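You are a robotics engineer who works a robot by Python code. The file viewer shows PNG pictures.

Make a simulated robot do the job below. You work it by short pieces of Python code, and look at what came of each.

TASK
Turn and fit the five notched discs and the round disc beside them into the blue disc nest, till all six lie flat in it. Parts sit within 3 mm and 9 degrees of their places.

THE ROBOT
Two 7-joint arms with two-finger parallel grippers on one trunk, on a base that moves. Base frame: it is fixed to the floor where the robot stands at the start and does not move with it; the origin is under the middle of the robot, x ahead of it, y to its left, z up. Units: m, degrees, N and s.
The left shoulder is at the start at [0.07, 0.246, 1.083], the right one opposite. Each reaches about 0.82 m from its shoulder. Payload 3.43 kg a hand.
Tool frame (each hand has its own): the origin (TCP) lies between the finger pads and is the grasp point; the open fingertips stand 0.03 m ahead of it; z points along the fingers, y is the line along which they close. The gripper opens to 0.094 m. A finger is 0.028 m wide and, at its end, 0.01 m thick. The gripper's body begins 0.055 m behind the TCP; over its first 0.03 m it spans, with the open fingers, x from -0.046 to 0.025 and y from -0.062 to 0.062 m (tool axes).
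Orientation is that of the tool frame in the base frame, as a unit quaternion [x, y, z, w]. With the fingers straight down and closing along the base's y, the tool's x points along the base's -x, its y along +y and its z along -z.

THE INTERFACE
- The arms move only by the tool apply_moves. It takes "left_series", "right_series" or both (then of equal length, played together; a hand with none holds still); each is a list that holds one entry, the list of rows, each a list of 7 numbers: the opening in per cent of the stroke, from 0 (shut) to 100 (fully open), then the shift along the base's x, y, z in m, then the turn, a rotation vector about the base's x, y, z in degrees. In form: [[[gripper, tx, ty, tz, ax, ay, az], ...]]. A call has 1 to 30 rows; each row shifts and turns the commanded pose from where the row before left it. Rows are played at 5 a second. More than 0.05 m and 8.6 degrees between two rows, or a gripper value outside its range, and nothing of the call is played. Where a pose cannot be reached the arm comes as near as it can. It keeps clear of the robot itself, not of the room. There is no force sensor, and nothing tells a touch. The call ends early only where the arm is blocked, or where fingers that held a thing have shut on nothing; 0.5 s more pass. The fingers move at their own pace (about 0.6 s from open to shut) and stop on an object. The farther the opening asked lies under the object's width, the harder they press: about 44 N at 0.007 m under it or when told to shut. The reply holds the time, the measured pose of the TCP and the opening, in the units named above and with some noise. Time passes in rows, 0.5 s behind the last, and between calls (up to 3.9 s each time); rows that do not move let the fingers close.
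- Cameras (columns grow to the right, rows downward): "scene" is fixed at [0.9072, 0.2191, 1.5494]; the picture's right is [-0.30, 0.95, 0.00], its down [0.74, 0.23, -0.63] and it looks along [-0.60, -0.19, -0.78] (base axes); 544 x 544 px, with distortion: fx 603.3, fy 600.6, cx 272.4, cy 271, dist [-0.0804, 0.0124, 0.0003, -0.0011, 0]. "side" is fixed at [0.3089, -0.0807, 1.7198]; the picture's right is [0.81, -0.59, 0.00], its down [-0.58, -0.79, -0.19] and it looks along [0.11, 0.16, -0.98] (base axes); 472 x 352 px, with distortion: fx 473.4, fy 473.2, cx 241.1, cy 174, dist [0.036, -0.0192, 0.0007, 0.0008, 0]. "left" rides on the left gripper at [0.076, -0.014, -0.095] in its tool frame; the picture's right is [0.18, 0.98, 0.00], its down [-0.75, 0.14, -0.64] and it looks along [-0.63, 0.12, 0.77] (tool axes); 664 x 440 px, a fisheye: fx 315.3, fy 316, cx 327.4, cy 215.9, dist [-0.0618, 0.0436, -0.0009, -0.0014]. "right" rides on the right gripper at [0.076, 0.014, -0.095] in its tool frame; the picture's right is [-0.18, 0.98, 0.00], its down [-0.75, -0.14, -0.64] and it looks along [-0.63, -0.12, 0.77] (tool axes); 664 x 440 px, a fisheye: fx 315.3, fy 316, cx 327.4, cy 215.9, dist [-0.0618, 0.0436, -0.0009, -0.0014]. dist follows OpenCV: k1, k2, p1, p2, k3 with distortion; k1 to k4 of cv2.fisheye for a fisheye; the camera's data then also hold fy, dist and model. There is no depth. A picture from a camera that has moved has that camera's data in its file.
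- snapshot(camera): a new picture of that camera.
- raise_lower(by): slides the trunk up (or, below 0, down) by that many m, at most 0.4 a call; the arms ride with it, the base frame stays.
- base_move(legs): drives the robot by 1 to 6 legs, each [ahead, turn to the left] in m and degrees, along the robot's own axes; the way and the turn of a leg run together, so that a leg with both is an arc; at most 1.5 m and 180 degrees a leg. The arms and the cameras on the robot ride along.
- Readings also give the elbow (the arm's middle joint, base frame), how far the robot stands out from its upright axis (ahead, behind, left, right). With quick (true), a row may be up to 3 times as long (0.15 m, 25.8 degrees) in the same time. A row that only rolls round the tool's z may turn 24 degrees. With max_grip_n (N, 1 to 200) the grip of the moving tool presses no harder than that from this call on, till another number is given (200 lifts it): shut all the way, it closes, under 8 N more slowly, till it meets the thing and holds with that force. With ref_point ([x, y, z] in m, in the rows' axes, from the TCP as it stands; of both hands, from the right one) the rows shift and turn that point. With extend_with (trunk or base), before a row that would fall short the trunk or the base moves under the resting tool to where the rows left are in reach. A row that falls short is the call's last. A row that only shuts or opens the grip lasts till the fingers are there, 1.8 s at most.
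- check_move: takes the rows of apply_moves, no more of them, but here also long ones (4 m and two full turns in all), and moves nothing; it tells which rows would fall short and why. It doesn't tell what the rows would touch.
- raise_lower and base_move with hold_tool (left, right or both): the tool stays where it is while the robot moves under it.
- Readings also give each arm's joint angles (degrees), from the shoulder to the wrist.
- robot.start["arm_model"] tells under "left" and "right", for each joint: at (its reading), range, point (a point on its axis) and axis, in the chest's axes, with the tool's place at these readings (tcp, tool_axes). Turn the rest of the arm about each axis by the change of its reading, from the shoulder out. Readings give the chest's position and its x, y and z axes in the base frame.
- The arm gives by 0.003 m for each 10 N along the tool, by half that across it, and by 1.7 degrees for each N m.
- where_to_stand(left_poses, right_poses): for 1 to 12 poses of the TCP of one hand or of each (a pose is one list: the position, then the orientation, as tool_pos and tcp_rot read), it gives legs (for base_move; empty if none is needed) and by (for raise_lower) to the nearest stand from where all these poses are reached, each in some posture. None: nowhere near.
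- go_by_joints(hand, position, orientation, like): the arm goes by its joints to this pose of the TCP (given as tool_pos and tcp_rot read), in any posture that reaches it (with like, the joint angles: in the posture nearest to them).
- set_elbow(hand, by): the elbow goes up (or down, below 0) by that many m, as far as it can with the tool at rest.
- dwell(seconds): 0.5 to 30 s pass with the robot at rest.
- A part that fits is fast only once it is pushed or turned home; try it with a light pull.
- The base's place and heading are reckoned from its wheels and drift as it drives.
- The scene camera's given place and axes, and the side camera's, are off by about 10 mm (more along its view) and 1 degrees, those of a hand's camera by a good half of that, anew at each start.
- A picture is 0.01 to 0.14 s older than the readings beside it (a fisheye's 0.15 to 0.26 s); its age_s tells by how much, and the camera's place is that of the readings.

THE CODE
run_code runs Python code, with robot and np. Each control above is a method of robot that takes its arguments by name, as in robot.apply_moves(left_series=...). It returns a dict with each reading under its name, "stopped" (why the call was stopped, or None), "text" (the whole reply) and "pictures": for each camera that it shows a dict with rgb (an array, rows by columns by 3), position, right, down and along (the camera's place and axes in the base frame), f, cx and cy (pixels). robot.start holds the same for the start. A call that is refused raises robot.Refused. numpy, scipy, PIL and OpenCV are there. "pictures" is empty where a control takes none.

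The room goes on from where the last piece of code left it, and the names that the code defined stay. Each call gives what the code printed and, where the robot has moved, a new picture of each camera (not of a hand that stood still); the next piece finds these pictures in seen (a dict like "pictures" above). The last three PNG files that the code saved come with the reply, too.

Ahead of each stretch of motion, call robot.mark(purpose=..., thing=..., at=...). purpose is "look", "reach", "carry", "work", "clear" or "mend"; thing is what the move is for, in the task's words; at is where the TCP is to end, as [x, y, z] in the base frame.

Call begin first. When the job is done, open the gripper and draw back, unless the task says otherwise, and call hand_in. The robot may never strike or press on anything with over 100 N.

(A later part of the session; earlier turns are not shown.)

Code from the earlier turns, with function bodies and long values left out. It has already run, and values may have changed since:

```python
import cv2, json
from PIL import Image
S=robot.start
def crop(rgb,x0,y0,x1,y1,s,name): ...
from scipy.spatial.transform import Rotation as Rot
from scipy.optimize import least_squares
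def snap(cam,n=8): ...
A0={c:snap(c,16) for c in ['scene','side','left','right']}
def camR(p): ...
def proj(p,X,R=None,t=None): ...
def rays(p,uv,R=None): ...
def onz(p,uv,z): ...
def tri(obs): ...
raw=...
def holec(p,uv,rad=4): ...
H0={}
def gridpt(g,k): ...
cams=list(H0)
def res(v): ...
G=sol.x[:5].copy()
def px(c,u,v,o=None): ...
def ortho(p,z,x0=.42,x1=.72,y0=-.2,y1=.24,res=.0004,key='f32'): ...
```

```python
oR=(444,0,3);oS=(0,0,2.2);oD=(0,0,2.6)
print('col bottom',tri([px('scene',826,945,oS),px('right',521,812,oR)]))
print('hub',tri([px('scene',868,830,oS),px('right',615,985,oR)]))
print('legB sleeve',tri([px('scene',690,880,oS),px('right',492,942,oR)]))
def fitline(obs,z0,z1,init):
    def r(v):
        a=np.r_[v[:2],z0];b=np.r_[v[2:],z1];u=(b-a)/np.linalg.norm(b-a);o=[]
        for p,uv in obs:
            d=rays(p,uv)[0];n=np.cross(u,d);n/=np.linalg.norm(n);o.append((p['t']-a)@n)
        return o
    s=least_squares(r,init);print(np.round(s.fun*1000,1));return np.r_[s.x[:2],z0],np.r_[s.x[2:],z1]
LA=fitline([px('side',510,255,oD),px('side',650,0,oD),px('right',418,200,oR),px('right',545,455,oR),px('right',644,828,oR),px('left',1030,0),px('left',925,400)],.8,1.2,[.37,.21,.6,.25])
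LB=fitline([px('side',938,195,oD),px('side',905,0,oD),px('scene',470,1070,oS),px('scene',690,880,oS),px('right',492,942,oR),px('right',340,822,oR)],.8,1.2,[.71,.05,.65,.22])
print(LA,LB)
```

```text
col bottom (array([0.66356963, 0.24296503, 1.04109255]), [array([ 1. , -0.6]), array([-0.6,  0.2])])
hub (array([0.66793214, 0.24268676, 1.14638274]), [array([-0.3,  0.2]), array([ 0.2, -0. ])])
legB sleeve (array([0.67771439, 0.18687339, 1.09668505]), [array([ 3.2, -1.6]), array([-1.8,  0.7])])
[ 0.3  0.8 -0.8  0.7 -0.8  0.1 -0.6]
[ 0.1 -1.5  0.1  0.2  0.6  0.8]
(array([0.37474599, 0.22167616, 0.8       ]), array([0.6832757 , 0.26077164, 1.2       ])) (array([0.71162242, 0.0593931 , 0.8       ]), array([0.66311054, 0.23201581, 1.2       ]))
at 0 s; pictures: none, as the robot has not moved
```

```python
def o2w(u,v): return np.array([.72-.0004*v,.24-.0004*u])
def ev(a): return np.stack([np.cos(a),np.sin(a)],-1)
def samp(p,X):
    uv=proj(p,X.reshape(-1,3)).reshape(*X.shape[:-1],2).astype(np.float32)
    return cv2.remap(p['f32'],uv[...,0],uv[...,1],cv2.INTER_CUBIC),uv
def iscork(c): return (c[...,0]>c[...,2]*1.22)&(c[...,0]>85)&(c[...,0]>c[...,1]*1.08)
def isblue(c): return (c[...,2]>c[...,0]*1.25)&(c[...,2]>70)&(c[...,1]>c[...,0]*1.1)
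def findedge(p,Pxy,N,z,test,wpx=3.5,off=0):
    # N points out of the material; returns edge points on plane z and validity
    P3=np.c_[Pxy,np.full(len(Pxy),z)];N3=np.c_[N,np.zeros(len(N))];T3=np.c_[-N[:,1],N[:,0],np.zeros(len(N))]
    u0=proj(p,P3);un=(proj(p,P3+N3*1e-3)-u0)*1e3;ut=(proj(p,P3+T3*1e-3)-u0)*1e3
    sc=np.abs(un[:,0]*ut[:,1]-un[:,1]*ut[:,0])/np.linalg.norm(ut,axis=1) # px per m across the edge
    s=np.arange(-wpx-2.5,wpx+2.51,.25)
    C,uv=samp(p,P3[:,None]+N3[:,None]*(s[None,:]/sc[:,None])[...,None])
    g=np.linalg.norm(C[:,4:]-C[:,:-4],axis=2);sg=s[2:-2]
    out=np.zeros(len(P3));ok=np.zeros(len(P3),bool);h,w=p['f32'].shape[:2]
    for i in range(len(P3)):
        if uv[i].min()<2 or uv[i,:,0].max()>w-3 or uv[i,:,1].max()>h-3: continue
        gi=g[i];m=gi[np.abs(sg)<=wpx].max()
        for k in range(7,len(gi)-7):
            if gi[k]>=gi[k-1] and gi[k]>gi[k+1] and gi[k]>max(.4*m,18):
                if test(C[i,max(k+2-9,0):k+2-5].mean(0)):
                    a,b=k,k
                    while a>0 and gi[a-1]<gi[a] and gi[a-1]>.5*gi[k]: a-=1
                    while b<len(gi)-1 and gi[b+1]<gi[b] and gi[b+1]>.5*gi[k]: b+=1
                    ww=gi[a:b+1]-.5*gi[k]; out[i]=(ww*sg[a:b+1]).sum()/ww.sum();ok[i]=True
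                    break
    E=P3+N3*(out/sc)[:,None]
    view=p['t']-P3; wall=(view[:,:2]*N).sum(1)/view[:,2]*sc  # px of wall seen per m of height
    return proj(p,E),ok,sc,wall
# disc: x,y,r,ang,d,rn
D={'R':np.r_[o2w(280,459),.0255,0,1,0],'L2':np.r_[o2w(422,645),.0284,np.radians(-8),.045,.026],'M':np.r_[o2w(228,663),.023,np.radians(-95),.037,.026],
'L1':np.r_[o2w(450,294),.0284,np.radians(-95),.0355,.0235],'S2':np.r_[o2w(467,540),.02,np.radians(-82),.041,.029],'S1':np.r_[o2w(199,262),.02,np.radians(-97),.0336,.029]}
def discpts(q,n=72,mg=.12):
    x,y,r,a,d,rn=q;c=np.array([x,y])
    if rn==0:
        t=np.linspace(0,2*np.pi,n,endpoint=False);return c+r*ev(t),ev(t),np.zeros(n,int)
    h=np.arccos((d*d+r*r-rn*rn)/(2*d*r));h2=np.arccos((d*d+rn*rn-r*r)/(2*d*rn))
    t=a+np.linspace(h+mg,2*np.pi-h-mg,n);t2=a+np.pi+np.linspace(-h2+mg,h2-mg,n//3)
    return np.r_[c+r*ev(t),c+d*ev(a)+rn*ev(t2)],np.r_[ev(t),-ev(t2)],np.r_[np.zeros(n,int),np.ones(n//3,int)]
def discres(q,X,lab):
    x,y,r,a,d,rn=q;c=np.array([x,y])
    return np.where(lab==0,np.linalg.norm(X[:,:2]-c,axis=1)-r,rn-np.linalg.norm(X[:,:2]-c-d*ev(a),axis=1))
names=['S2','L1','M','R','L2','S1'];parent={'S2':'L1','L1':'M','M':'R','L2':'R','S1':'L2'}
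NP=np.array([np.r_[o2w(u,v),r*.0004] for u,v,r in[(646,550,51),(666,450,73),(752,427,59),(815,494,65),(928,492,72),(953,412,51)]])
def nestpts(NP,n=72,mg=.002):
    Ps=[];Ns=[];L=[]
    for i,(x,y,r) in enumerate(NP):
        t=np.linspace(0,2*np.pi,n,endpoint=False);Q=np.array([x,y])+r*ev(t);k=np.ones(n,bool)
        for j,o in enumerate(NP):
            if j!=i:k&=np.linalg.norm(Q-o[:2],axis=1)>o[2]+mg
        Ps.append(Q[k]);Ns.append(-ev(t)[k]);L.append(np.full(k.sum(),i))
    return np.concatenate(Ps),np.concatenate(Ns),np.concatenate(L)
ZD=.8134;ZN=.8055
for n in D:
    q=D[n];z=ZD
    for it in range(3):
        ob=[]
        for c in cams:
            Pp,N,lab=discpts(q);uv,ok,sc,wall=findedge(A0[c],Pp,N,z,iscork,2);ok&=(wall<0)|(wall*.016>2.5)
            if ok.sum():ob.append((A0[c],uv[ok],lab[ok],sc[ok]))
        def mk(v): return np.r_[v[:5],q[5]] if q[5] else np.r_[v[:3],q[3:]]
        s=least_squares(lambda v:np.concatenate([discres(mk(v),onz(p,uv,v[5]),l)*sc for p,uv,l,sc in ob]),np.r_[q[:5],z],loss='soft_l1',f_scale=.2,x_scale=[.001,.001,.001,.05,.001,.001])
        q=mk(s.x);z=s.x[5]
    D[n]=q;print(n,np.round(q[:3]*1000,2),np.degrees(q[3]).round(1),np.round(q[4:]*1000,2),round(z,4),s.fun.std().round(2),len(s.fun))
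for it in range(3):
    ob=[]
    for c in cams:
        Pp,N,lab=nestpts(NP);uv,ok,sc,wall=findedge(A0[c],Pp,N,ZN,isblue,2);ok&=(wall<0)|(wall*.006>2.0)
        if ok.sum():ob.append((A0[c],uv[ok],lab[ok],sc[ok]))
    def rr(v):
        Q=v[:18].reshape(6,3);return np.concatenate([(np.linalg.norm(onz(p,uv,v[18])[:,:2]-Q[l,:2],axis=1)-Q[l,2])*sc for p,uv,l,sc in ob])
    s=least_squares(rr,np.r_[NP.ravel(),ZN],loss='soft_l1',f_scale=.2,x_scale=.001);NP=s.x[:18].reshape(6,3);ZN=s.x[18]
print(np.round(NP*1000,2),ZN,s.fun.std())
for n,pn in parent.items():
    v=NP[names.index(pn),:2]-NP[names.index(n),:2];print(n,np.linalg.norm(v).round(4),np.degrees(np.arctan2(v[1],v[0])).round(1))
crop(A0['scene']['rgb'],10,0,170,150,6,'a.png')
crop(A0['left']['rgb'],80,100,550,400,2.5,'b.png')
```

```text
R [535.98 127.73  25.2 ] 0.0 [1000.    0.] 0.8154 0.34 208
L2 [462.27  71.44  27.81] -11.2 [45.59 26.  ] 0.8156 0.46 291
M [453.9  148.74  22.95] -97.6 [38.41 26.  ] 0.8156 0.37 283
L1 [601.97  60.39  27.83] -94.6 [34.89 23.5 ] 0.8161 0.38 261
S2 [503.24  53.74  19.83] -79.1 [41.39 29.  ] 0.8157 0.34 299
S1 [613.2  160.97  19.57] -93.0 [35.02 29.  ] 0.8158 0.55 234
[[ 500.15  -18.49   20.71]
 [ 540.51  -25.74   28.77]
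 [ 549.53  -59.52   23.72]
 [ 522.37  -86.55   26.05]
 [ 522.34 -131.66   28.88]
 [ 555.1  -140.52   20.7 ]] 0.8065657974768595 0.2834771749525856
S2 0.041 -10.2
L1 0.035 -75.0
M 0.0383 -135.1
L2 0.0451 90.0
S1 0.0339 164.9
at 0 s; pictures: a.png, b.png
```

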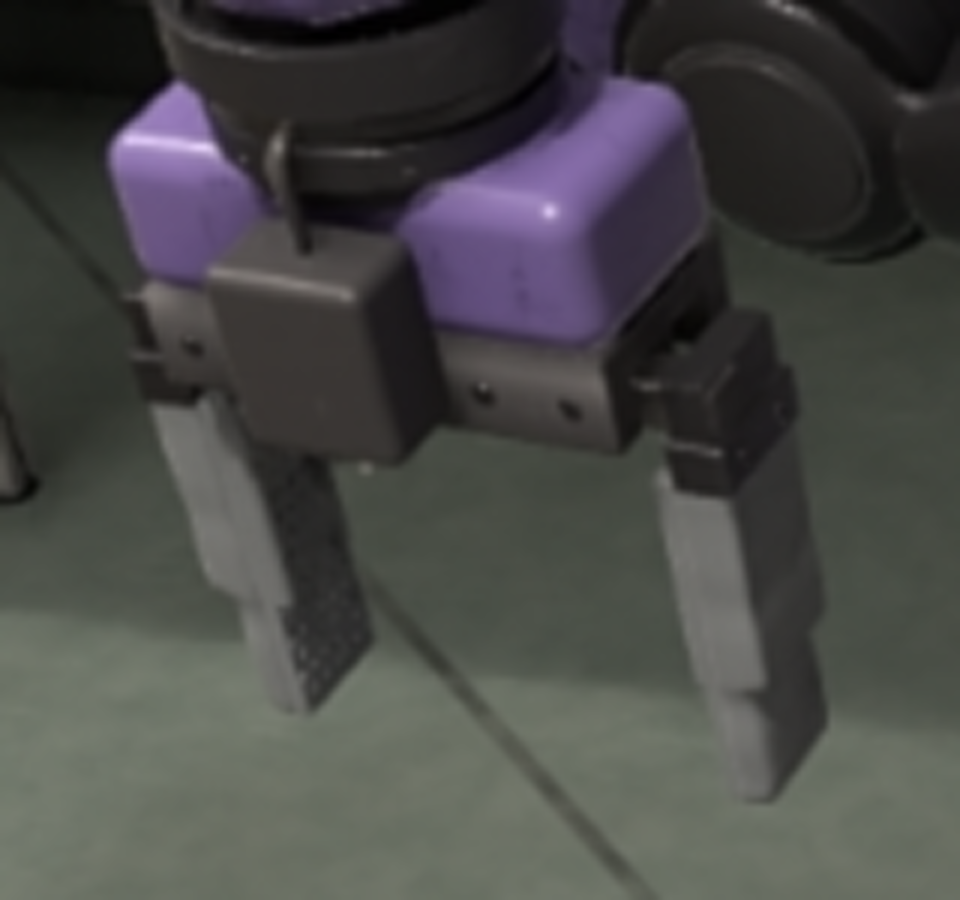

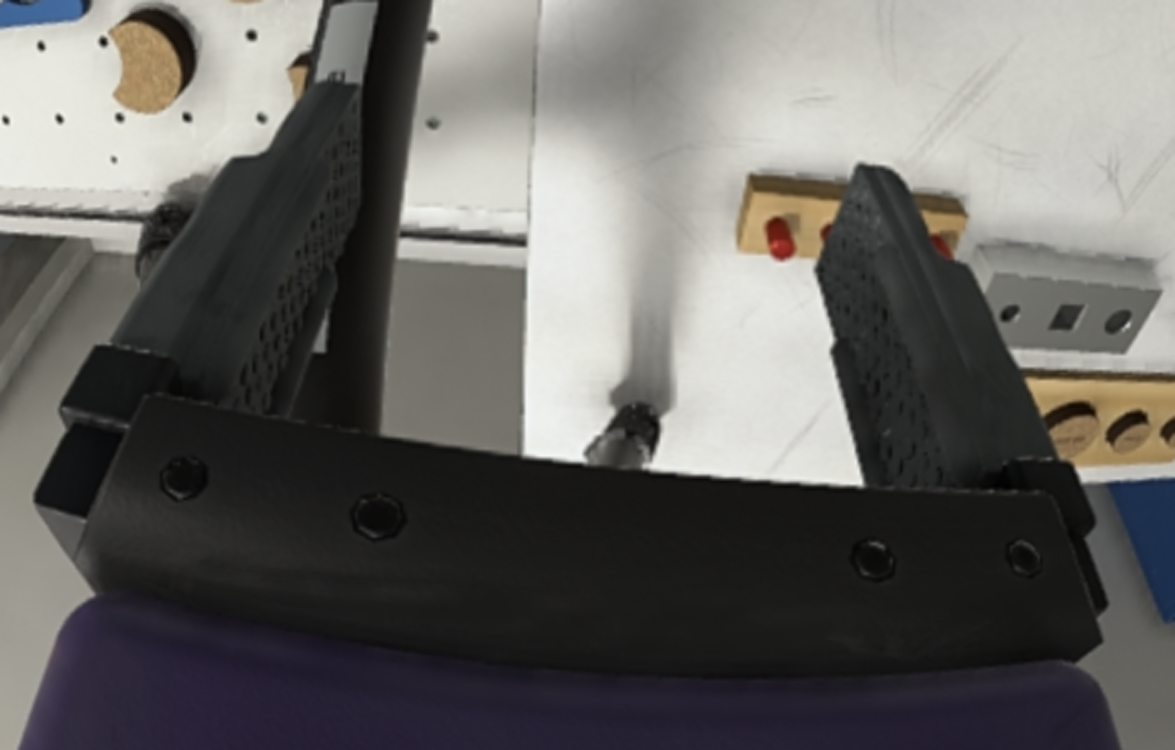

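```python
ZD=.8157
def ori(psi,lean=0):
    # psi: heading of tool +x (camera side); lean>0: wrist leans toward tool +x
    return Rot.from_euler('z',psi-180,degrees=True)*Rot.from_quat([0,1,0,0])*Rot.from_euler('y',-lean,degrees=True)
print(np.round(ori(270,30).as_matrix(),2))
ST={'p':np.array(S['right_tool_pos']),'R':Rot.from_quat(S['right_tcp_rot']),'g':100.}
def mkrows(wps,st=None,v=.035,w=8.0):
    st=st or ST;p,R,g=st['p'],st['R'],st['g'];rows=[]
    for wp in wps:
        p2,R2,g2=np.array(wp[0],float),wp[1],wp[2];vv=wp[3] if len(wp)>3 else v
        rv=np.degrees((R2*R.inv()).as_rotvec());n=max(1,int(np.ceil(max(np.linalg.norm(p2-p)/vv,np.linalg.norm(rv)/w))))
        for i in range(n): rows.append([float(g+(g2-g)*(i+1)/n),*map(float,(p2-p)/n),*map(float,rv/n)])
        p,R,g=p2,R2,g2
    return rows
def chk(wps):
    r=robot.check_move(right_series=[mkrows(wps,v=1,w=170)]);print(r['text']);return r
zg=.836
r=chk([([.536,.128,.88],ori(200),80),([.536,.128,zg],ori(200),80)]);print(r.keys())
chk([([.602,.06,.88],ori(265),80),([.602,.06,zg],ori(265),80)])
chk([([.454,.149,.88],ori(262),80),([.454,.149,zg],ori(262),80)])
chk([([.57,.05,.88],ori(255,30),80),([.605,.15,.87],ori(255,30),80),([.605,.15,zg],ori(255,30),80)])
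chk([([.57,.05,.88],ori(267,30),80),([.613,.155,.87],ori(267,30),80),([.613,.155,zg],ori(267,30),80),([.555,-.14,.87],ori(165,30),80),([.555,-.14,zg],ori(165,30),80)])
chk([([.503,.054,.88],ori(281),80),([.5,-.018,.87],ori(350),80),([.5,-.018,zg],ori(350),80)]);
```

```text
[[-0.   -1.    0.  ]
 [-0.87  0.    0.5 ]
 [-0.5   0.   -0.87]]
every row is in reach
dict_keys(['stopped', 'text', 'every row is in reach', 'pictures'])
every row is in reach
every row is in reach
every row is in reach
every row is in reach
every row is in reach
at 0 s; pictures: scene, side
```

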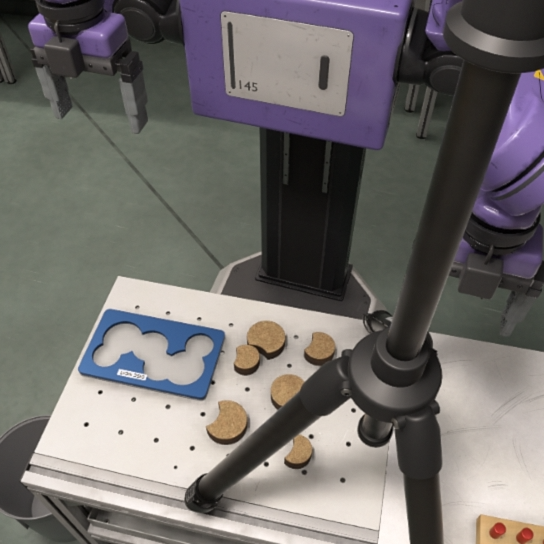

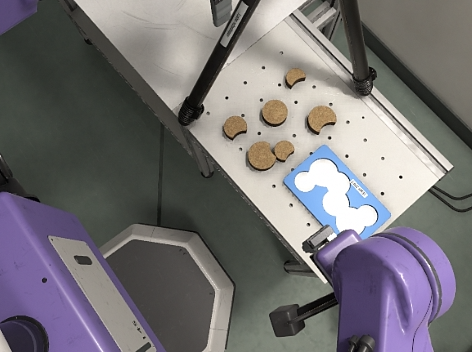

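```python
LOG=[]
def go(wps,v=.035,w=8.0,**kw):
    rows=mkrows(wps,v=v,w=w);r=robot.apply_moves(right_series=[rows],**kw)
    ST['p']=np.array(wps[-1][0],float);ST['R']=wps[-1][1];ST['g']=wps[-1][2];ST['r']=r;LOG.append(r)
    print('rows',len(rows),'stopped',r['stopped'],'t',r['time'])
    print('pos',r['right_tool_pos'],'err mm',np.round((np.array(r['right_tool_pos'])-ST['p'])*1000,1),'rot err',np.round(np.degrees((Rot.from_quat(r['right_tcp_rot'])*ST['R'].inv()).as_rotvec()),2),'gap',r['right_finger_gap'])
    print('joints',r['right_joint angles'],'elbow',r['right_elbow'],'chest',r['chest position'],'left',r['left_tool_pos'])
    return r
robot.mark(purpose='reach',thing='round disc',at=[.536,.128,.836])
r=go([([.485,.01,.97],ori(200),88)])
print(r['text'])
V=[]
def hs(n=8):
    p=snap('right',n);p['cmd']=(ST['p'].copy(),ST['R']);p['meas']=(np.array(ST['r']['right_tool_pos']),Rot.from_quat(ST['r']['right_tcp_rot']));p['gap']=ST['r']['right_finger_gap'];V.append(p);return p
p=hs()
for i in range(3):
    q=robot.snapshot(camera='right')['pictures']['right'];print(q['position'],q['along'])
print(r['pictures']['right']['position'])
```

```text
rows 8 stopped None t 2.2
pos [0.4833, 0.0118, 0.9699] err mm [-1.7  1.8 -0.1] rot err [-0.13  0.09  0.15] gap 0.0839
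joints [129.5, 6.7, 55.8, 87.2, -22.4, -83.3, 64.0] elbow [0.3078, -0.256, 1.2554] chest [0.0008, -0.0006, 1.0818] left [0.5037, 0.3008, 1.0626]
time: 2.2
left_tool_pos: [0.5037, 0.3008, 1.0626]
left_tcp_rot: [0.0, 1.0, 0.0, -0.001]
left_finger_gap: 0.094
left_joint angles: [161.7, -2.9, -11.0, 94.3, 29.7, -80.8, 11.0]
left_elbow: [0.19, 0.237, 1.3502]
right_tool_pos: [0.4833, 0.0118, 0.9699]
right_tcp_rot: [-0.175, 0.985, -0.001, -0.001]
right_finger_gap: 0.0839
right_joint angles: [129.5, 6.7, 55.8, 87.2, -22.4, -83.3, 64.0]
right_elbow: [0.3078, -0.256, 1.2554]
right joints allow a turn about the tool's z of: [130.0, -290.0]
trunk travel left (down, up): [-0.663, 0.177]
robot x, y, heading: [0.0033, 0.0015, 0.1]
stands out: [0.551, 0.272, 0.363, 0.327]
chest position: [0.0008, -0.0006, 1.0818]
chest axes: [[1.0, 0.0, 0.0001], [0.0, 1.0, 0.0002], [-0.0001, -0.0002, 1.0]]
[ 0.4062 -0.0022  1.0639] [ 0.6313  0.1039 -0.7685]
[ 0.4062 -0.0022  1.0639] [ 0.6313  0.1039 -0.7685]
[ 0.4062 -0.0022  1.0639] [ 0.6313  0.1039 -0.7685]
Traceback (most recent call last):
  File "code11", line 19, in <module>
    print(r['pictures']['right']['position'])
          ~~~~~~~~~~~~~^^^^^^^^^
KeyError: 'right'
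at 2 s; pictures: scene, right, side
```

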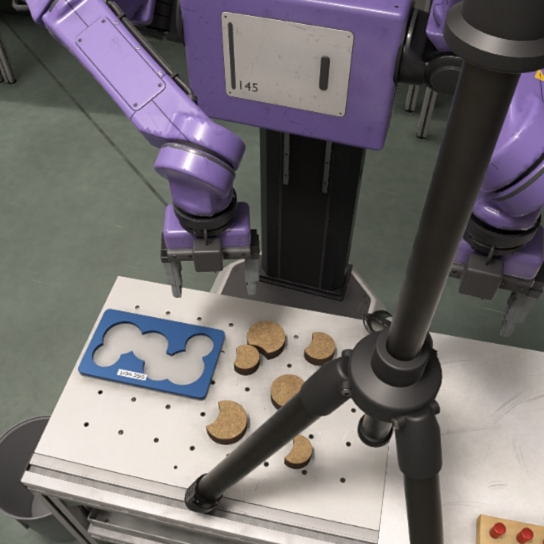

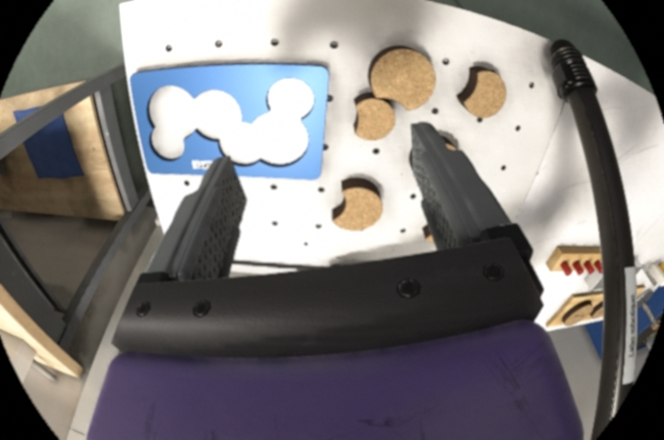

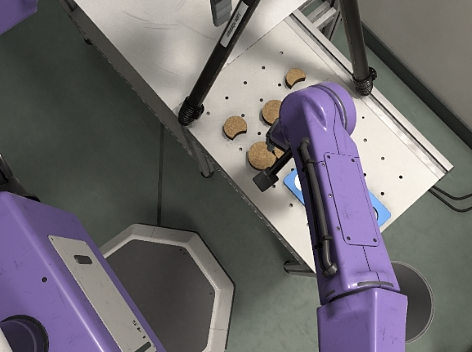

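```python
print(seen['right']['position'],seen['right']['along'])
p2=hs();print(p2['position'],p2['along'])
g1=V[0]['f32'].mean(2)[20:120,140:520];g2=p2['f32'].mean(2)[20:120,140:520]
print(cv2.phaseCorrelate(g1,g2),np.abs(g1-g2).mean())
for p_,(tp,tR) in [(A0['right'],(np.array(S['right_tool_pos']),Rot.from_quat(S['right_tcp_rot']))),(p2,p2['meas']),(A0['left'],(np.array(S['left_tool_pos']),Rot.from_quat(S['left_tcp_rot'])))]:
    print(tR.inv().apply(p_['position']-tp), np.round(tR.as_matrix().T@camR(p_),4).T)
crop(p2['rgb'],110,20,560,260,3,'a.png')
```

```text
[ 0.4062 -0.0022  1.0639] [ 0.6313  0.1039 -0.7685]
[ 0.4062 -0.0022  1.0639] [ 0.6313  0.1039 -0.7685]
((-0.013828958042608974, 0.009785437430558375), 0.9962383195757866) 3.9749658
[ 0.07747125  0.01454514 -0.09507125] [[-1.843e-01  9.829e-01 -5.000e-04]
 [-7.527e-01 -1.415e-01 -6.430e-01]
 [-6.320e-01 -1.181e-01  7.659e-01]]
[ 0.07742175  0.0132624  -0.09384238] [[-1.847e-01  9.828e-01  3.000e-04]
 [-7.541e-01 -1.416e-01 -6.413e-01]
 [-6.303e-01 -1.187e-01  7.673e-01]]
[ 0.07739145 -0.0127     -0.09564541] [[ 1.856e-01  9.826e-01  2.000e-04]
 [-7.519e-01  1.421e-01 -6.438e-01]
 [-6.326e-01  1.193e-01  7.652e-01]]
at 2 s; pictures: a.png
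```

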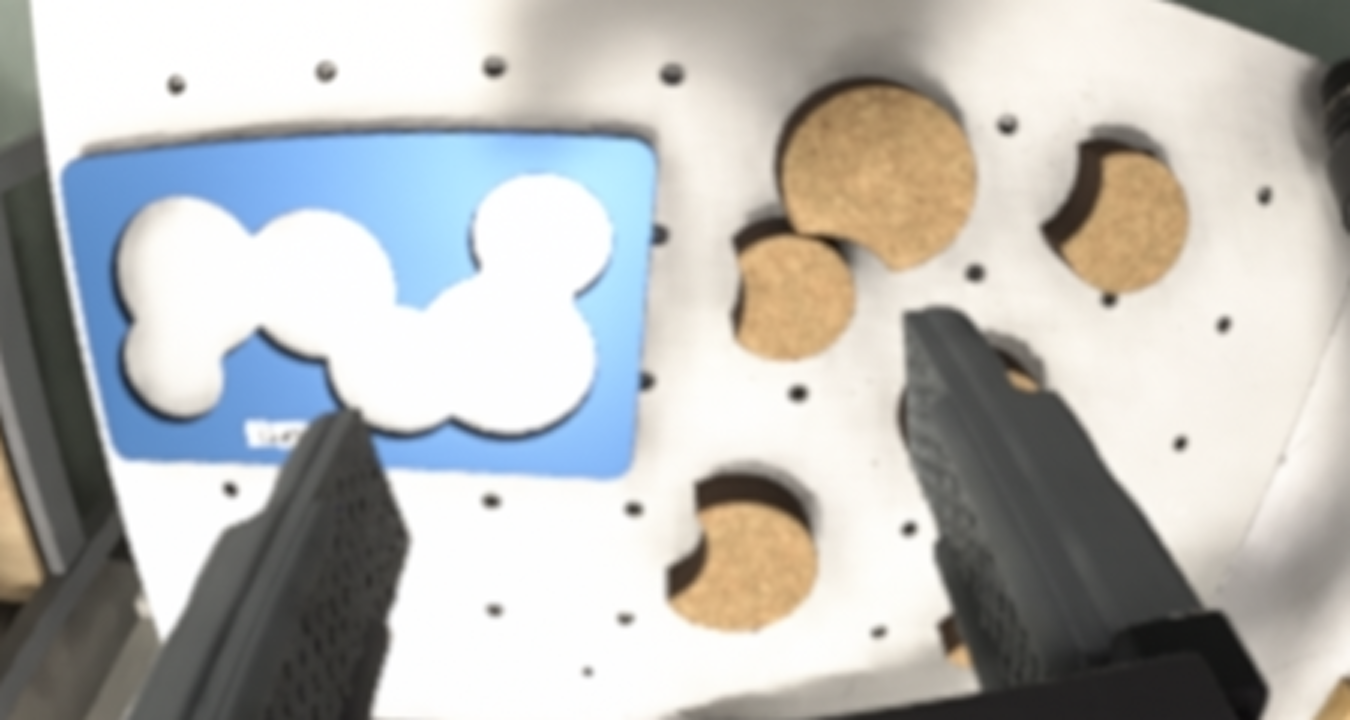

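```python
V.pop(0)
r=go([([.534,.122,.878],ori(212),78)])
p=hs();print(p['position'],p['meas'][1].inv().apply(p['position']-p['meas'][0]),ST['R'].inv().apply(p['position']-ST['p']))
crop(p['rgb'],180,20,500,260,4,'a.png')
crop(A0['right']['rgb'],180,100,500,300,4,'b.png')
```

```text
rows 5 stopped None t 3.8
pos [0.534, 0.1224, 0.8773] err mm [ 0.   0.4 -0.7] rot err [-0.11 -0.03  0.05] gap 0.0749
joints [106.9, -17.6, 55.6, 49.6, -25.2, -87.2, 49.6] elbow [0.3319, -0.1396, 1.144] chest [0.0009, -0.0004, 1.0824] left [0.5039, 0.301, 1.0624]
[0.4587 0.0932 0.9713] [ 0.07937079  0.01502597 -0.09398525] [ 0.0791197   0.01547914 -0.0933    ]
at 4 s; pictures: scene, right, side, a.png, b.png
```

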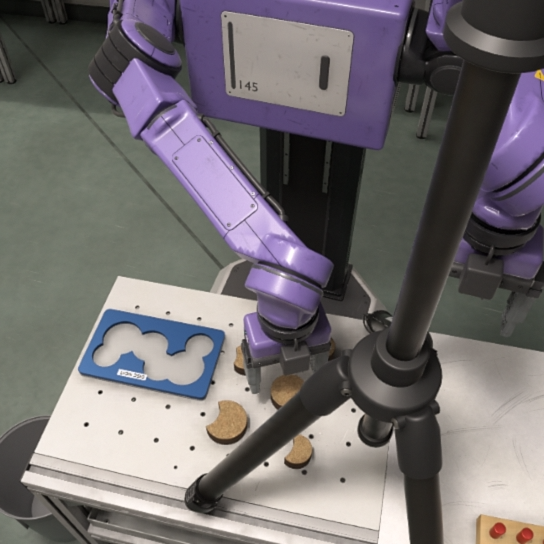

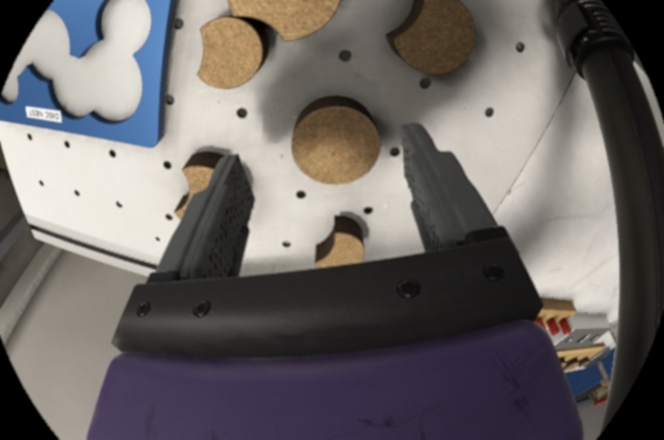

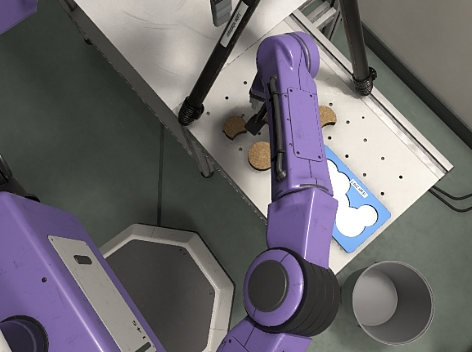

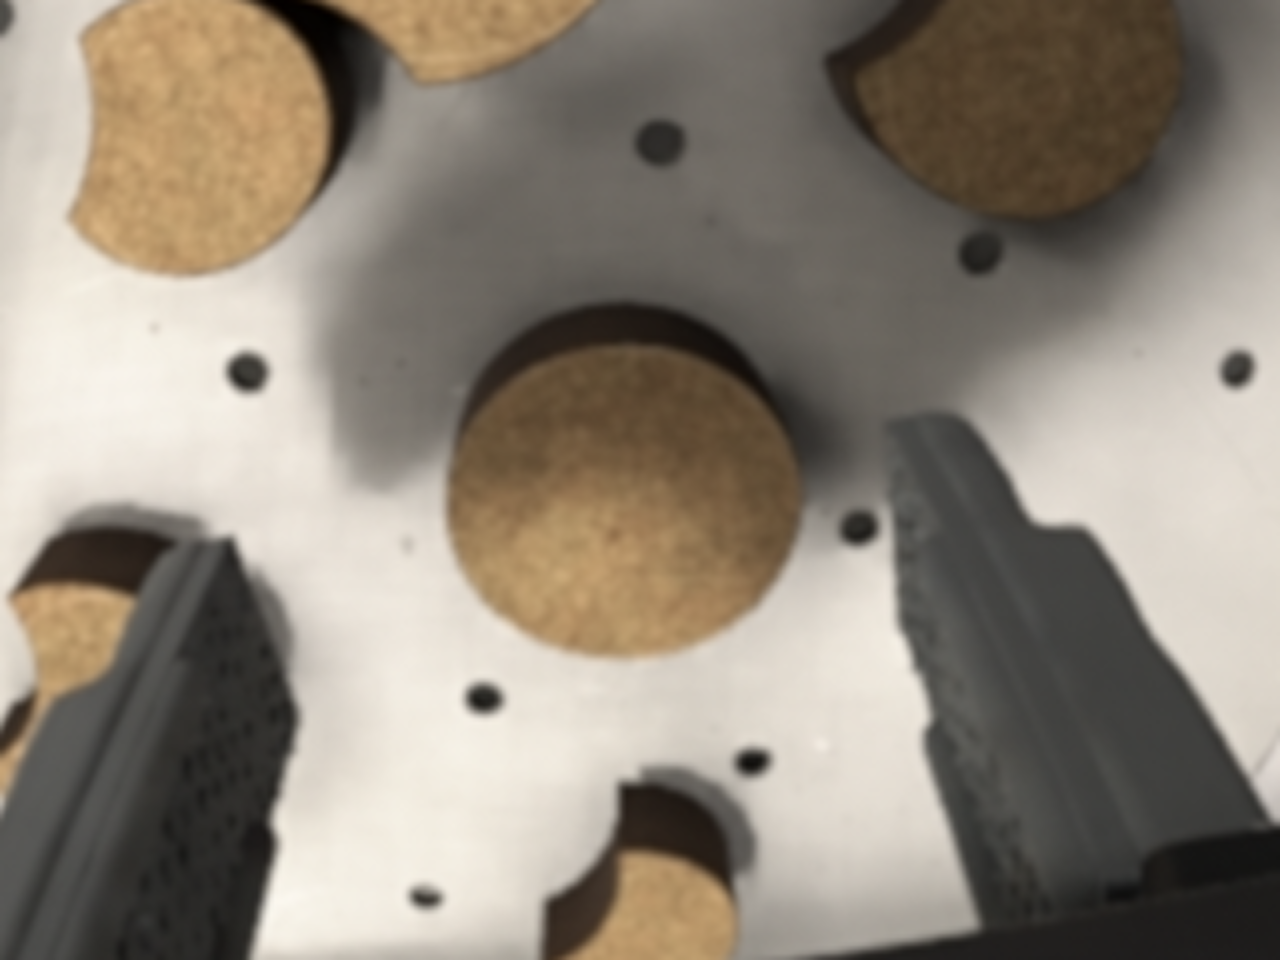

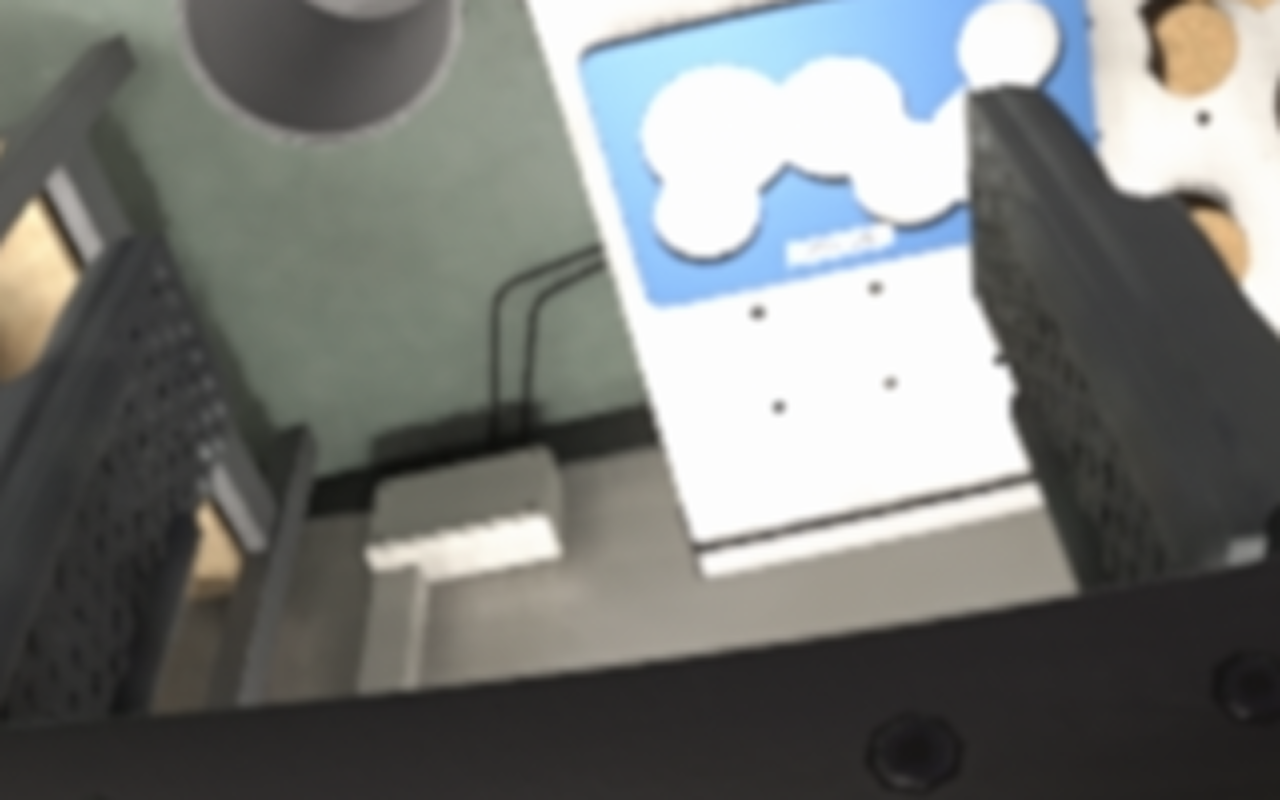

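```python
G[4]=.05
def findholes(p,tol=.008):
    out={}
    for i in range(5):
        for j in range(8):
            c0=gridpt(G,(i,j));c=c0.copy();good=True
            uv=proj(p,c)[0];h,w=p['f32'].shape[:2]
            if not(8<uv[0]<w-8 and 8<uv[1]<h-8):continue
            if p['model']=='fisheye' and np.hypot(uv[0]-p['cx'],uv[1]-p['cy'])>325: continue
            a=np.arange(-.016,.0161,.0004);XX,YY=np.meshgrid(a,a)
            C,_=samp(p,np.stack([XX+c[0],YY+c[1],XX*0+c[2]],-1));g=C.mean(2)
            lg=np.log(np.maximum(g,5));dog=cv2.GaussianBlur(lg,(0,0),8)-cv2.GaussianBlur(lg,(0,0),4);dog[np.hypot(XX,YY)>tol]=-9
            k=np.unravel_index(dog.argmax(),dog.shape);o=np.array([XX[k],YY[k]])
            for it in range(3):
                d=np.hypot(XX-o[0],YY-o[1]);ring=(d>.005)&(d<.0065)
                Am=np.c_[np.ones(ring.sum()),XX[ring],YY[ring]];co=np.linalg.lstsq(Am,g[ring],rcond=None)[0];bg=co[0]+co[1]*XX+co[2]*YY
                rel=(bg-g)/np.maximum(bg,1);dep=np.median(rel[d<.002])
                if dep<.25: good=False;break
                m=np.clip(rel/dep-.2,0,.4)*(d<.005);o=np.array([(m*XX).sum(),(m*YY).sum()])/m.sum()
            if not good or rel[ring].std()>.04 or np.median(g[ring])<70:continue
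            out[(i,j)]=proj(p,c0+np.r_[o,0])[0]
    return out
def pnp(p,H):
    ks=list(H);X=np.array([gridpt(G,k) for k in ks]);U=np.array([H[k] for k in ks]);R0=p['R'];t0=p['t']
    s=least_squares(lambda e:(proj(p,X,Rot.from_rotvec(e[3:]).as_matrix()@R0,t0+e[:3])-U).ravel(),np.zeros(6),loss='soft_l1',f_scale=.2,x_scale=.001)
    p['R']=Rot.from_rotvec(s.x[3:]).as_matrix()@R0;p['t']=t0+s.x[:3];p['H']=H;return len(ks),s.fun.std().round(3)
p0=A0['right'];p0['meas']=(np.array(S['right_tool_pos']),Rot.from_quat(S['right_tcp_rot']));p0['cmd']=p0['meas'];p0['gap']=.094
V.insert(0,p0)
for c in cams: print(c,pnp(A0[c],H0[c]))
for p in V:
    if 'R' not in p: p['R']=camR(p)@camR(p0).T@p0['R'];p['t']=p['position']+camR(p)@camR(p0).T@(p0['t']-p0['position'])
    pnp(p,findholes(p));print(pnp(p,findholes(p,.003)))
    print(' vs cam',np.round((p['t']-p['position'])*1e3,1),np.round(np.degrees(Rot.from_matrix(p['R']@camR(p).T).as_rotvec()),2),' in tool',np.round(p['meas'][1].inv().apply(p['t']-p['meas'][0])*1e3,1))
# fingertip corners in the nominal tool frame
p=V[-1];Rc=p['meas'][1].as_matrix().T@p['R'];print(np.round(Rc.T,4))
def tipfit(uvL,uvR,gap,Rc):
    a=rays(p,uvL,Rc)[0];b=rays(p,uvR,Rc)[0];s,*_=np.linalg.lstsq(np.c_[-a,b],[0,gap,0],rcond=None);return (a*s[0]+b*s[1])/2,b*s[1]-a*s[0]
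f=lambda u,v:(180+(u+.5)/4-.5,20+(v+.5)/4-.5)
print(tipfit(f(233,537),f(883,420),.0749,Rc));print(tipfit(f(298,715),f(899,625),.0749,Rc))
f2=lambda u,v:(180+(u+.5)/4-.5,100+(v+.5)/4-.5)
print(tipfit(f2(161,233),f2(968,92),.094,Rc))
```

```text
scene (21, np.float64(0.066))
side (23, np.float64(0.074))
left (17, np.float64(0.087))
right (18, np.float64(0.208))
(19, np.float64(0.112))
 vs cam [ 2.4  0.1 -0.6] [ 0.33 -0.1   0.11]  in tool [ 75.   14.6 -94.5]
(19, np.float64(0.176))
 vs cam [4.6 1.5 3.3] [ 0.18  0.39 -0.06]  in tool [ 72.6  13.1 -97.1]
(15, np.float64(0.098))
 vs cam [4.8 0.7 3.4] [ 0.11  0.79 -0.08]  in tool [ 74.9  13.  -97.3]
[[-0.1852  0.9827 -0.0082]
 [-0.7597 -0.1484 -0.6331]
 [-0.6234 -0.111   0.774 ]]
(array([-0.05727678, -0.01455789,  0.12639522]), array([1.71127586e-04, 7.48995288e-02, 7.74932614e-05]))
(array([-0.08336159, -0.01462377,  0.12551185]), array([-0.00064393,  0.07489201, -0.00042861]))
(array([-0.05718556, -0.01436519,  0.12605067]), array([-1.47886627e-04,  9.39997194e-02, -6.71238862e-05]))
at 4 s; pictures: none, as the robot has not moved
```

```python
HE_R=Rot.from_matrix([q['meas'][1].as_matrix().T@q['R'] for q in V]).mean(weights=[.2,.5,1]).as_matrix()
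tf=(tipfit(f(233,537),f(883,420),.0749,HE_R)[0]+tipfit(f(298,715),f(899,625),.0749,HE_R)[0])/2
HE_t=np.array([0,0,.03])-tf;print(HE_t)
def toolG(p):
    R=p['R']@HE_R.T;return p['t']-R@HE_t,Rot.from_matrix(R)
def iscork(c): return (c[...,0]>c[...,2]*1.25)&(c[...,0]>62)&(c[...,0]>c[...,1]*1.08)&(c[...,1]>c[...,2]*1.15)
def fitdisc(q,views,z,free=(0,1,2,3,4),freez=True,w0=3,nit=3,mask=None):
    q=q.copy();free=[i for i in free if q[5] or i<3]
    for it in range(nit):
        ob=[]
        for p in views:
            Pp,N,lab=discpts(q,96);uv,ok,sc,wall=findedge(p,Pp,N,z,iscork,w0 if it==0 else 2.5);ok&=(wall<0)|(wall*.016>2.5)
            if mask is not None: ok&=mask(Pp)
            if ok.sum()>8:ob.append((p,uv[ok],lab[ok],sc[ok]))
        def mk(v):
            u=q.copy();u[free]=v[:len(free)];return u
        s=least_squares(lambda v:np.concatenate([discres(mk(v),onz(p,uv,v[-1] if freez else z),l)*sc for p,uv,l,sc in ob]),np.r_[q[free],z],loss='cauchy',f_scale=.3 if it else 1,x_scale=[.05 if i==3 else .001 for i in free]+[.001])
        q=mk(s.x);z=s.x[-1] if freez else z
    return q,z,(np.median(np.abs(s.fun)).round(2),len(s.fun)),ob
def pq(n,q,z,st): print(n,np.round(q[:3]*1000,2),np.degrees(q[3]).round(1),np.round(q[4:]*1000,2),round(z,4),st)
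for n in D:
    q,z,st,_=fitdisc(D[n],V+[A0['left'],A0['scene']],ZD);pq(n,q,z,st);D[n]=q
def fitnest(NP,ZN,views):
    for it in range(3):
        ob=[]
        for p in views:
            Pp,N,lab=nestpts(NP);uv,ok,sc,wall=findedge(p,Pp,N,ZN,isblue,2);ok&=(wall<0)|(wall*.006>2.0)
            if ok.sum():ob.append((p,uv[ok],lab[ok],sc[ok]))
        def rr(v):
            Q=v[:18].reshape(6,3);return np.concatenate([(np.linalg.norm(onz(p,uv,v[18])[:,:2]-Q[l,:2],axis=1)-Q[l,2])*sc for p,uv,l,sc in ob])
        s=least_squares(rr,np.r_[NP.ravel(),ZN],loss='soft_l1',f_scale=.2,x_scale=.001);NP=s.x[:18].reshape(6,3);ZN=s.x[18]
    print(np.round(NP*1000,2),ZN,s.fun.std());return NP,ZN
NP,ZN=fitnest(NP,ZN,V[1:]+[A0['left'],A0['scene']])
def overlay(p,curves,box,s,name):
    x0,y0,x1,y1=box;im=cv2.resize(p['rgb'][y0:y1,x0:x1],None,fx=s,fy=s,interpolation=cv2.INTER_CUBIC)
    for xy,z,col in curves:
        for u,v in proj(p,np.c_[xy,np.full(len(xy),z)]):
            if np.isfinite(u+v):cv2.circle(im,(int(round((u-x0+.5)*s-.5)),int(round((v-y0+.5)*s-.5))),1,col,-1)
    Image.fromarray(im).save(name)
p=V[-1]
overlay(p,[(discpts(D[n])[0],ZD,(0,255,0)) for n in D]+[(discpts(D[n])[0],G[2],(255,0,0)) for n in D]+[(nestpts(NP)[0],ZN,(255,255,0)),(nestpts(NP)[0],ZN-.006,(255,0,0))],(0,0,480,280),3,'a.png')
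print(toolG(p)[0],p['meas'][0])
```

```text
[ 0.07063702  0.0148401  -0.09572131]
R [536.17 128.2   25.16] 0.0 [1000.    0.] 0.8156 (np.float64(0.17), 311)
L2 [462.36  71.66  27.75] -10.5 [45.64 26.  ] 0.8158 (np.float64(0.16), 485)
M [453.94 149.23  22.89] -97.5 [38.37 26.  ] 0.8159 (np.float64(0.16), 460)
L1 [602.12  60.61  27.76] -94.5 [34.97 23.5 ] 0.8159 (np.float64(0.16), 430)
S2 [503.43  54.    19.9 ] -79.2 [41.3 29. ] 0.8158 (np.float64(0.18), 564)
S1 [613.45 161.12  19.78] -93.9 [34.58 29.  ] 0.8161 (np.float64(0.17), 325)
[[ 500.33  -18.26   20.79]
 [ 540.69  -25.49   28.84]
 [ 549.66  -59.31   23.79]
 [ 522.64  -86.15   26.09]
 [ 522.58 -131.45   28.81]
 [ 555.2  -140.4    20.79]] 0.8067772443673308 0.22356970383946592
[0.53103698 0.11859148 0.87870886] [0.534  0.1224 0.8773]
at 4 s; pictures: a.png
```

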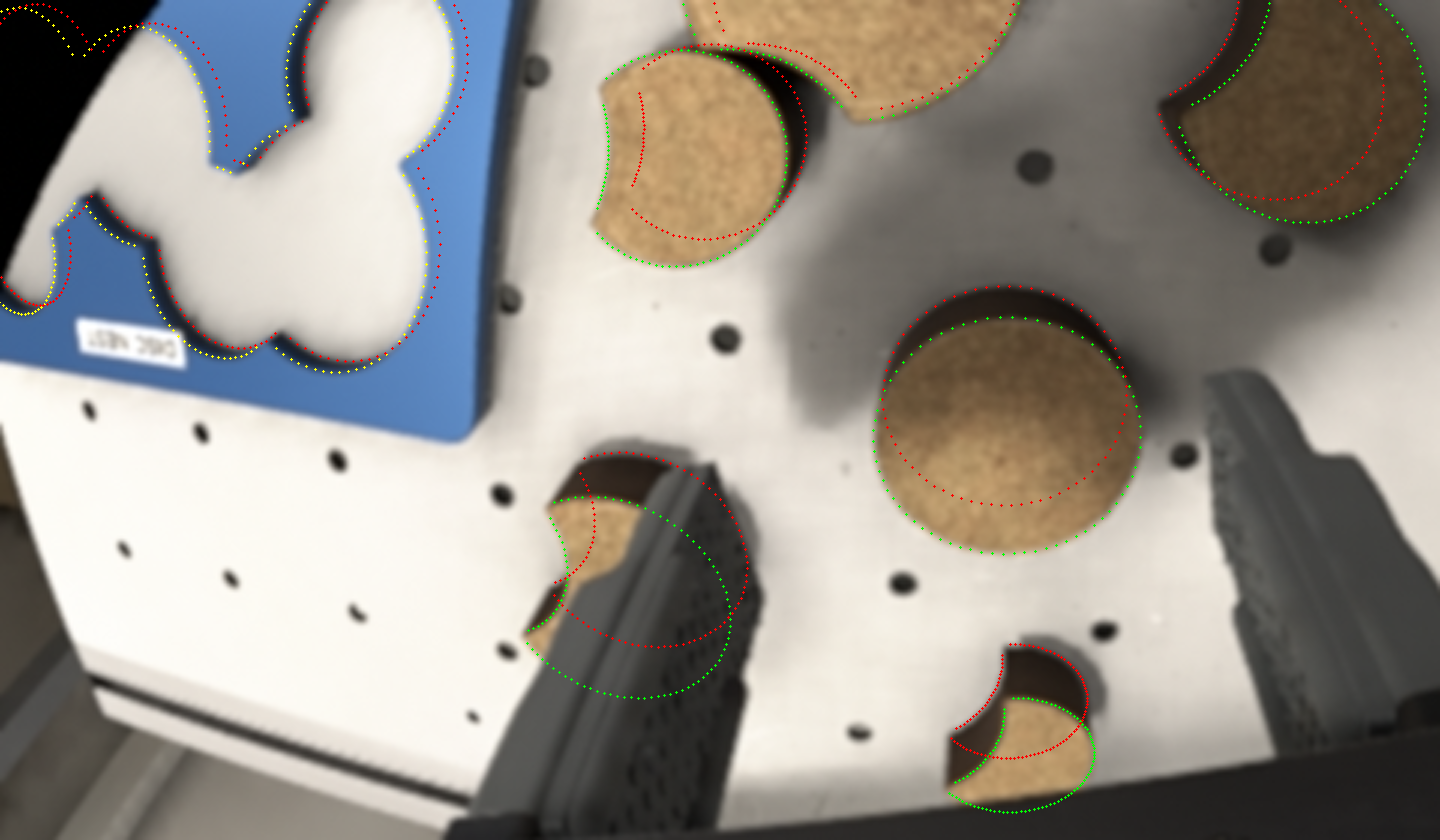

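```python
ZD=.8158;ZN=.8066;TH=.0196
OFF={'d':toolG(V[-1])[0]-ST['p']}   # grid-frame minus commanded
def loc(n=8):
    p=hs(n);Rm=p['meas'][1].as_matrix();p['R']=Rm@HE_R;p['t']=ST['p']+OFF['d']+Rm@HE_t
    pnp(p,findholes(p));st=pnp(p,findholes(p,.003));t,R=toolG(p)
    print('pnp',st,'toolG',np.round(t*1e3,2),'G-cmd',np.round((t-ST['p'])*1e3,2),'rot',np.round(np.degrees((R*ST['R'].inv()).as_rotvec()),2))
    OFF['d']=t-ST['p'];return p
def C(x,y,z): return np.array([x,y,z])-OFF['d']
ZG=ZD-.0105+.03
q=D['R']
r=go([(C(q[0],q[1],ZG+.022),ori(212),76,.025),(C(q[0],q[1],ZG),ori(212),74,.012)])
p=loc()
pq('R',*fitdisc(D['R'],[p],ZD,free=(0,1,2),freez=False)[:3])
```

```text
rows 3 stopped None t 4.9
pos [0.5381, 0.134, 0.8343] err mm [-1.   2.4 -0.3] rot err [ 0.03 -0.11  0.16] gap 0.0708
joints [99.9, -22.3, 52.4, 41.2, -26.5, -85.4, 46.6] elbow [0.3314, -0.1138, 1.1085] chest [0.0012, -0.0001, 1.0824] left [0.5042, 0.3012, 1.0622]
pnp (11, np.float64(0.063)) toolG [536.58 130.43 837.93] G-cmd [-2.55 -1.18  3.34] rot [ 0.02 -0.23  0.28]
R [536.16 128.25  25.11] 0.0 [1000.    0.] 0.8158 (np.float64(0.13), 85)
at 5 s; pictures: scene, right, side
```

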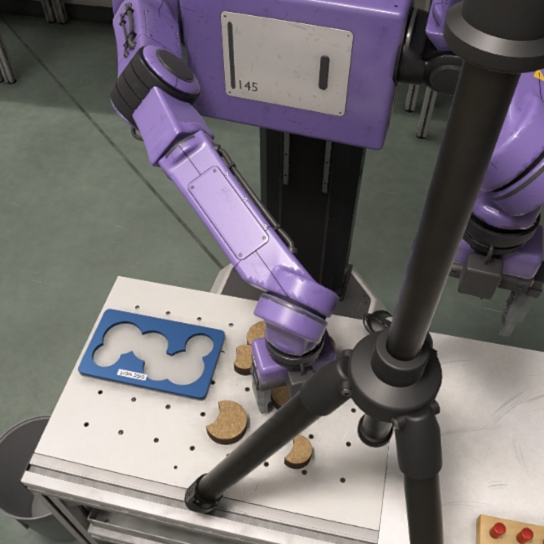

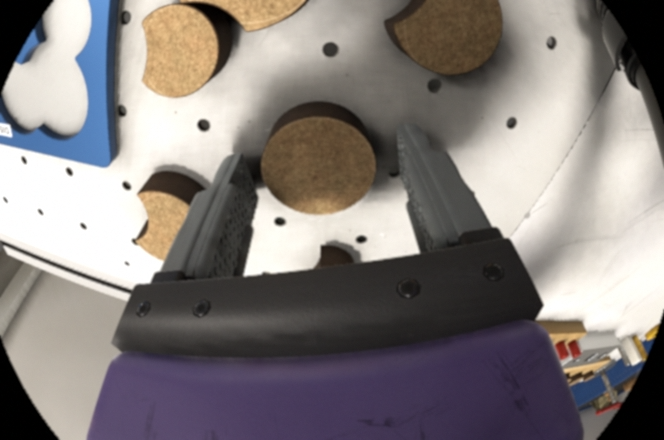

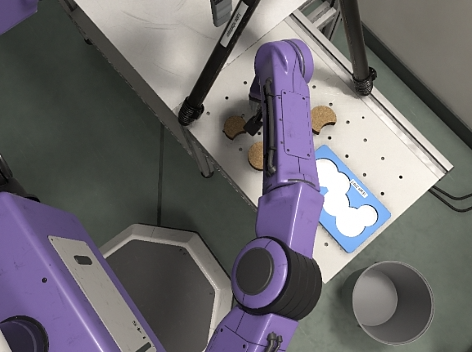

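```python
tgt=C(q[0],q[1],ZG)
r=go([(tgt,ori(212),62),(tgt,ori(212),0)],max_grip_n=22)
p=loc()
qq,z,st,_=fitdisc(D['R'],[p],ZD,free=(0,1,2),freez=False);pq('R',qq,z,st)
for p_ in V: print(np.round((p_['t']-p_['position'])*1e3,1),np.round((toolG(p_)[0]-p_['meas'][0])*1e3,1),np.round((toolG(p_)[0]-p_['cmd'][0])*1e3,1))
```

```text
rows 2 stopped None t 6.2
pos [0.5386, 0.1325, 0.8308] err mm [-0.1  3.1 -1.2] rot err [ 0.03 -0.11  0.16] gap 0.0493
joints [99.9, -21.9, 52.1, 41.9, -26.7, -84.8, 46.5] elbow [0.328, -0.1176, 1.111] chest [0.0011, -0.0003, 1.0824] left [0.5041, 0.301, 1.0623]
pnp (11, np.float64(0.062)) toolG [536.77 128.53 831.85] G-cmd [-1.95 -0.85 -0.11] rot [-0.02 -0.31  0.34]
R [536.57 127.79  25.11] 0.0 [1000.    0.] 0.8158 (np.float64(0.13), 71)
[ 2.4  0.1 -0.6] [-3.4 -0.3 -0.5] [-3.4 -0.3 -0.5]
[4.6 1.5 3.3] [-1.  -2.6  1.5] [-2.7 -0.8  1.4]
[4.8 0.7 3.4] [-3.  -3.8  1.4] [-3.  -3.4  0.7]
[3.7 1.2 4.9] [-1.5 -3.6  3.6] [-2.6 -1.2  3.3]
[3.3 0.3 2.1] [-1.8 -4.   1. ] [-2.  -0.8 -0.1]
at 6 s; pictures: scene, right, side
```

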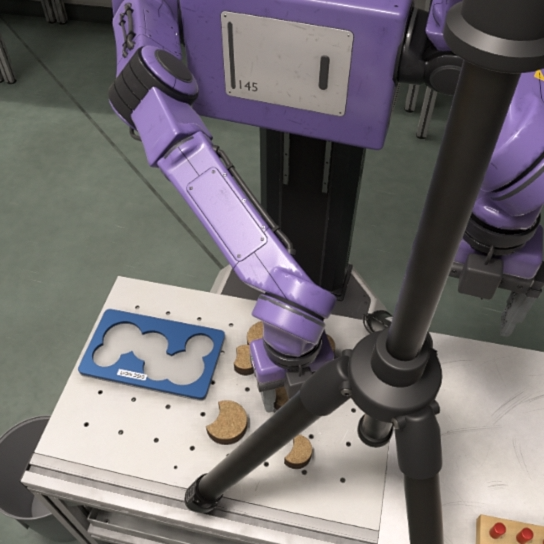

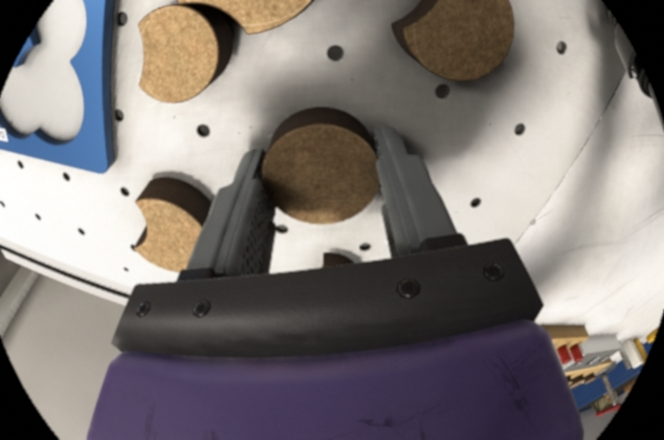

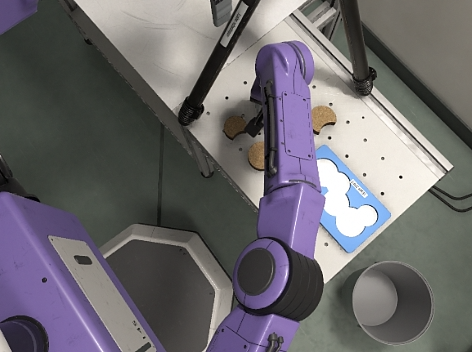

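```python
HELD={}
def sethold(n,p,q,z):
    t,R=toolG(p);HELD.update(n=n,c=R.inv().apply(np.r_[q[:2],z]-t),a=R.inv().apply(np.r_[ev(q[3]),0]),up=R.inv().apply([0,0,1.]));print('held in tool',np.round(HELD['c']*1e3,2),np.round(HELD['a'],3))
sethold('R',p,qq,ZD)
def still(w,k=2): return [w]+[w[:3]]*k
def tcp_for(n,zbot,R):
    c=np.r_[TG[n][:2],zbot+TH];return c-R.apply(HELD['c'])
TG={}
for i,n in enumerate(names):
    a=0
    if n in parent: v=NP[names.index(parent[n]),:2]-NP[i,:2];a=np.arctan2(v[1],v[0])
    TG[n]=np.r_[NP[i,:2],a]
R1=ori(205);h=C(*tcp_for('R',ZN+.005,R1));p0_=ST['p'].copy()
robot.mark(purpose='carry',thing='round disc',at=list(map(float,h-[0,0,.009])))
r=go([(p0_+[0,0,.028],ori(212),0,.015),(p0_+[0,-.02,.042],ori(211),0),(h+[0,.02,.024],R1,0),(h+[0,0,.01],R1,0)]+still((h,R1,0)))
p=loc()
def heldnow(p):
    t,R=toolG(p);c=t+R.apply(HELD['c']);a=R.apply(HELD['a']);q=D[HELD['n']].copy();q[:2]=c[:2];q[3]=np.arctan2(a[1],a[0]);return q,c[2]
q,z=heldnow(p);pq('pred',q,z,'');pq('fit',*fitdisc(q,[p],z,free=(0,1,2),freez=False)[:3]);print(TG['R'])
overlay(p,[(discpts(q)[0],z,(0,255,0)),(discpts(q)[0],z-TH,(255,0,0)),(nestpts(NP)[0],ZN,(255,255,0))],(140,0,520,280),3.5,'a.png')
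```

```text
held in tool [ 0.63 -0.46 16.05] [-0.845 -0.535  0.005]
rows 12 stopped stopped in row 12 (right hand): the held thing left the tool; the commanded pose is now the measured one t 9.0
pos [0.5252, -0.0819, 0.8611] err mm [ 0.2  2.7 13.7] rot err [ 1.13 -0.34 -0.04] gap 0.0266
joints [118.6, 17.3, 47.4, 90.1, -38.8, -70.0, 48.0] elbow [0.3279, -0.3128, 1.202] chest [0.0012, -0.0009, 1.0823] left [0.5047, 0.3004, 1.0629]
pnp (2, np.float64(0.0)) toolG [525.77 -83.76 860.54] G-cmd [ 0.8   0.86 13.19] rot [ 1.26 -0.35  0.16]
pred [525.49 -84.1   25.16] -7.2 [1000.    0.] 0.8445 
fit [522.31 -74.81  21.96] -7.2 [1000.    0.] 0.8445 (np.float64(0.31), 36)
[ 0.52264072 -0.08615456  0.        ]
at 9 s; pictures: scene, right, side, a.png
```

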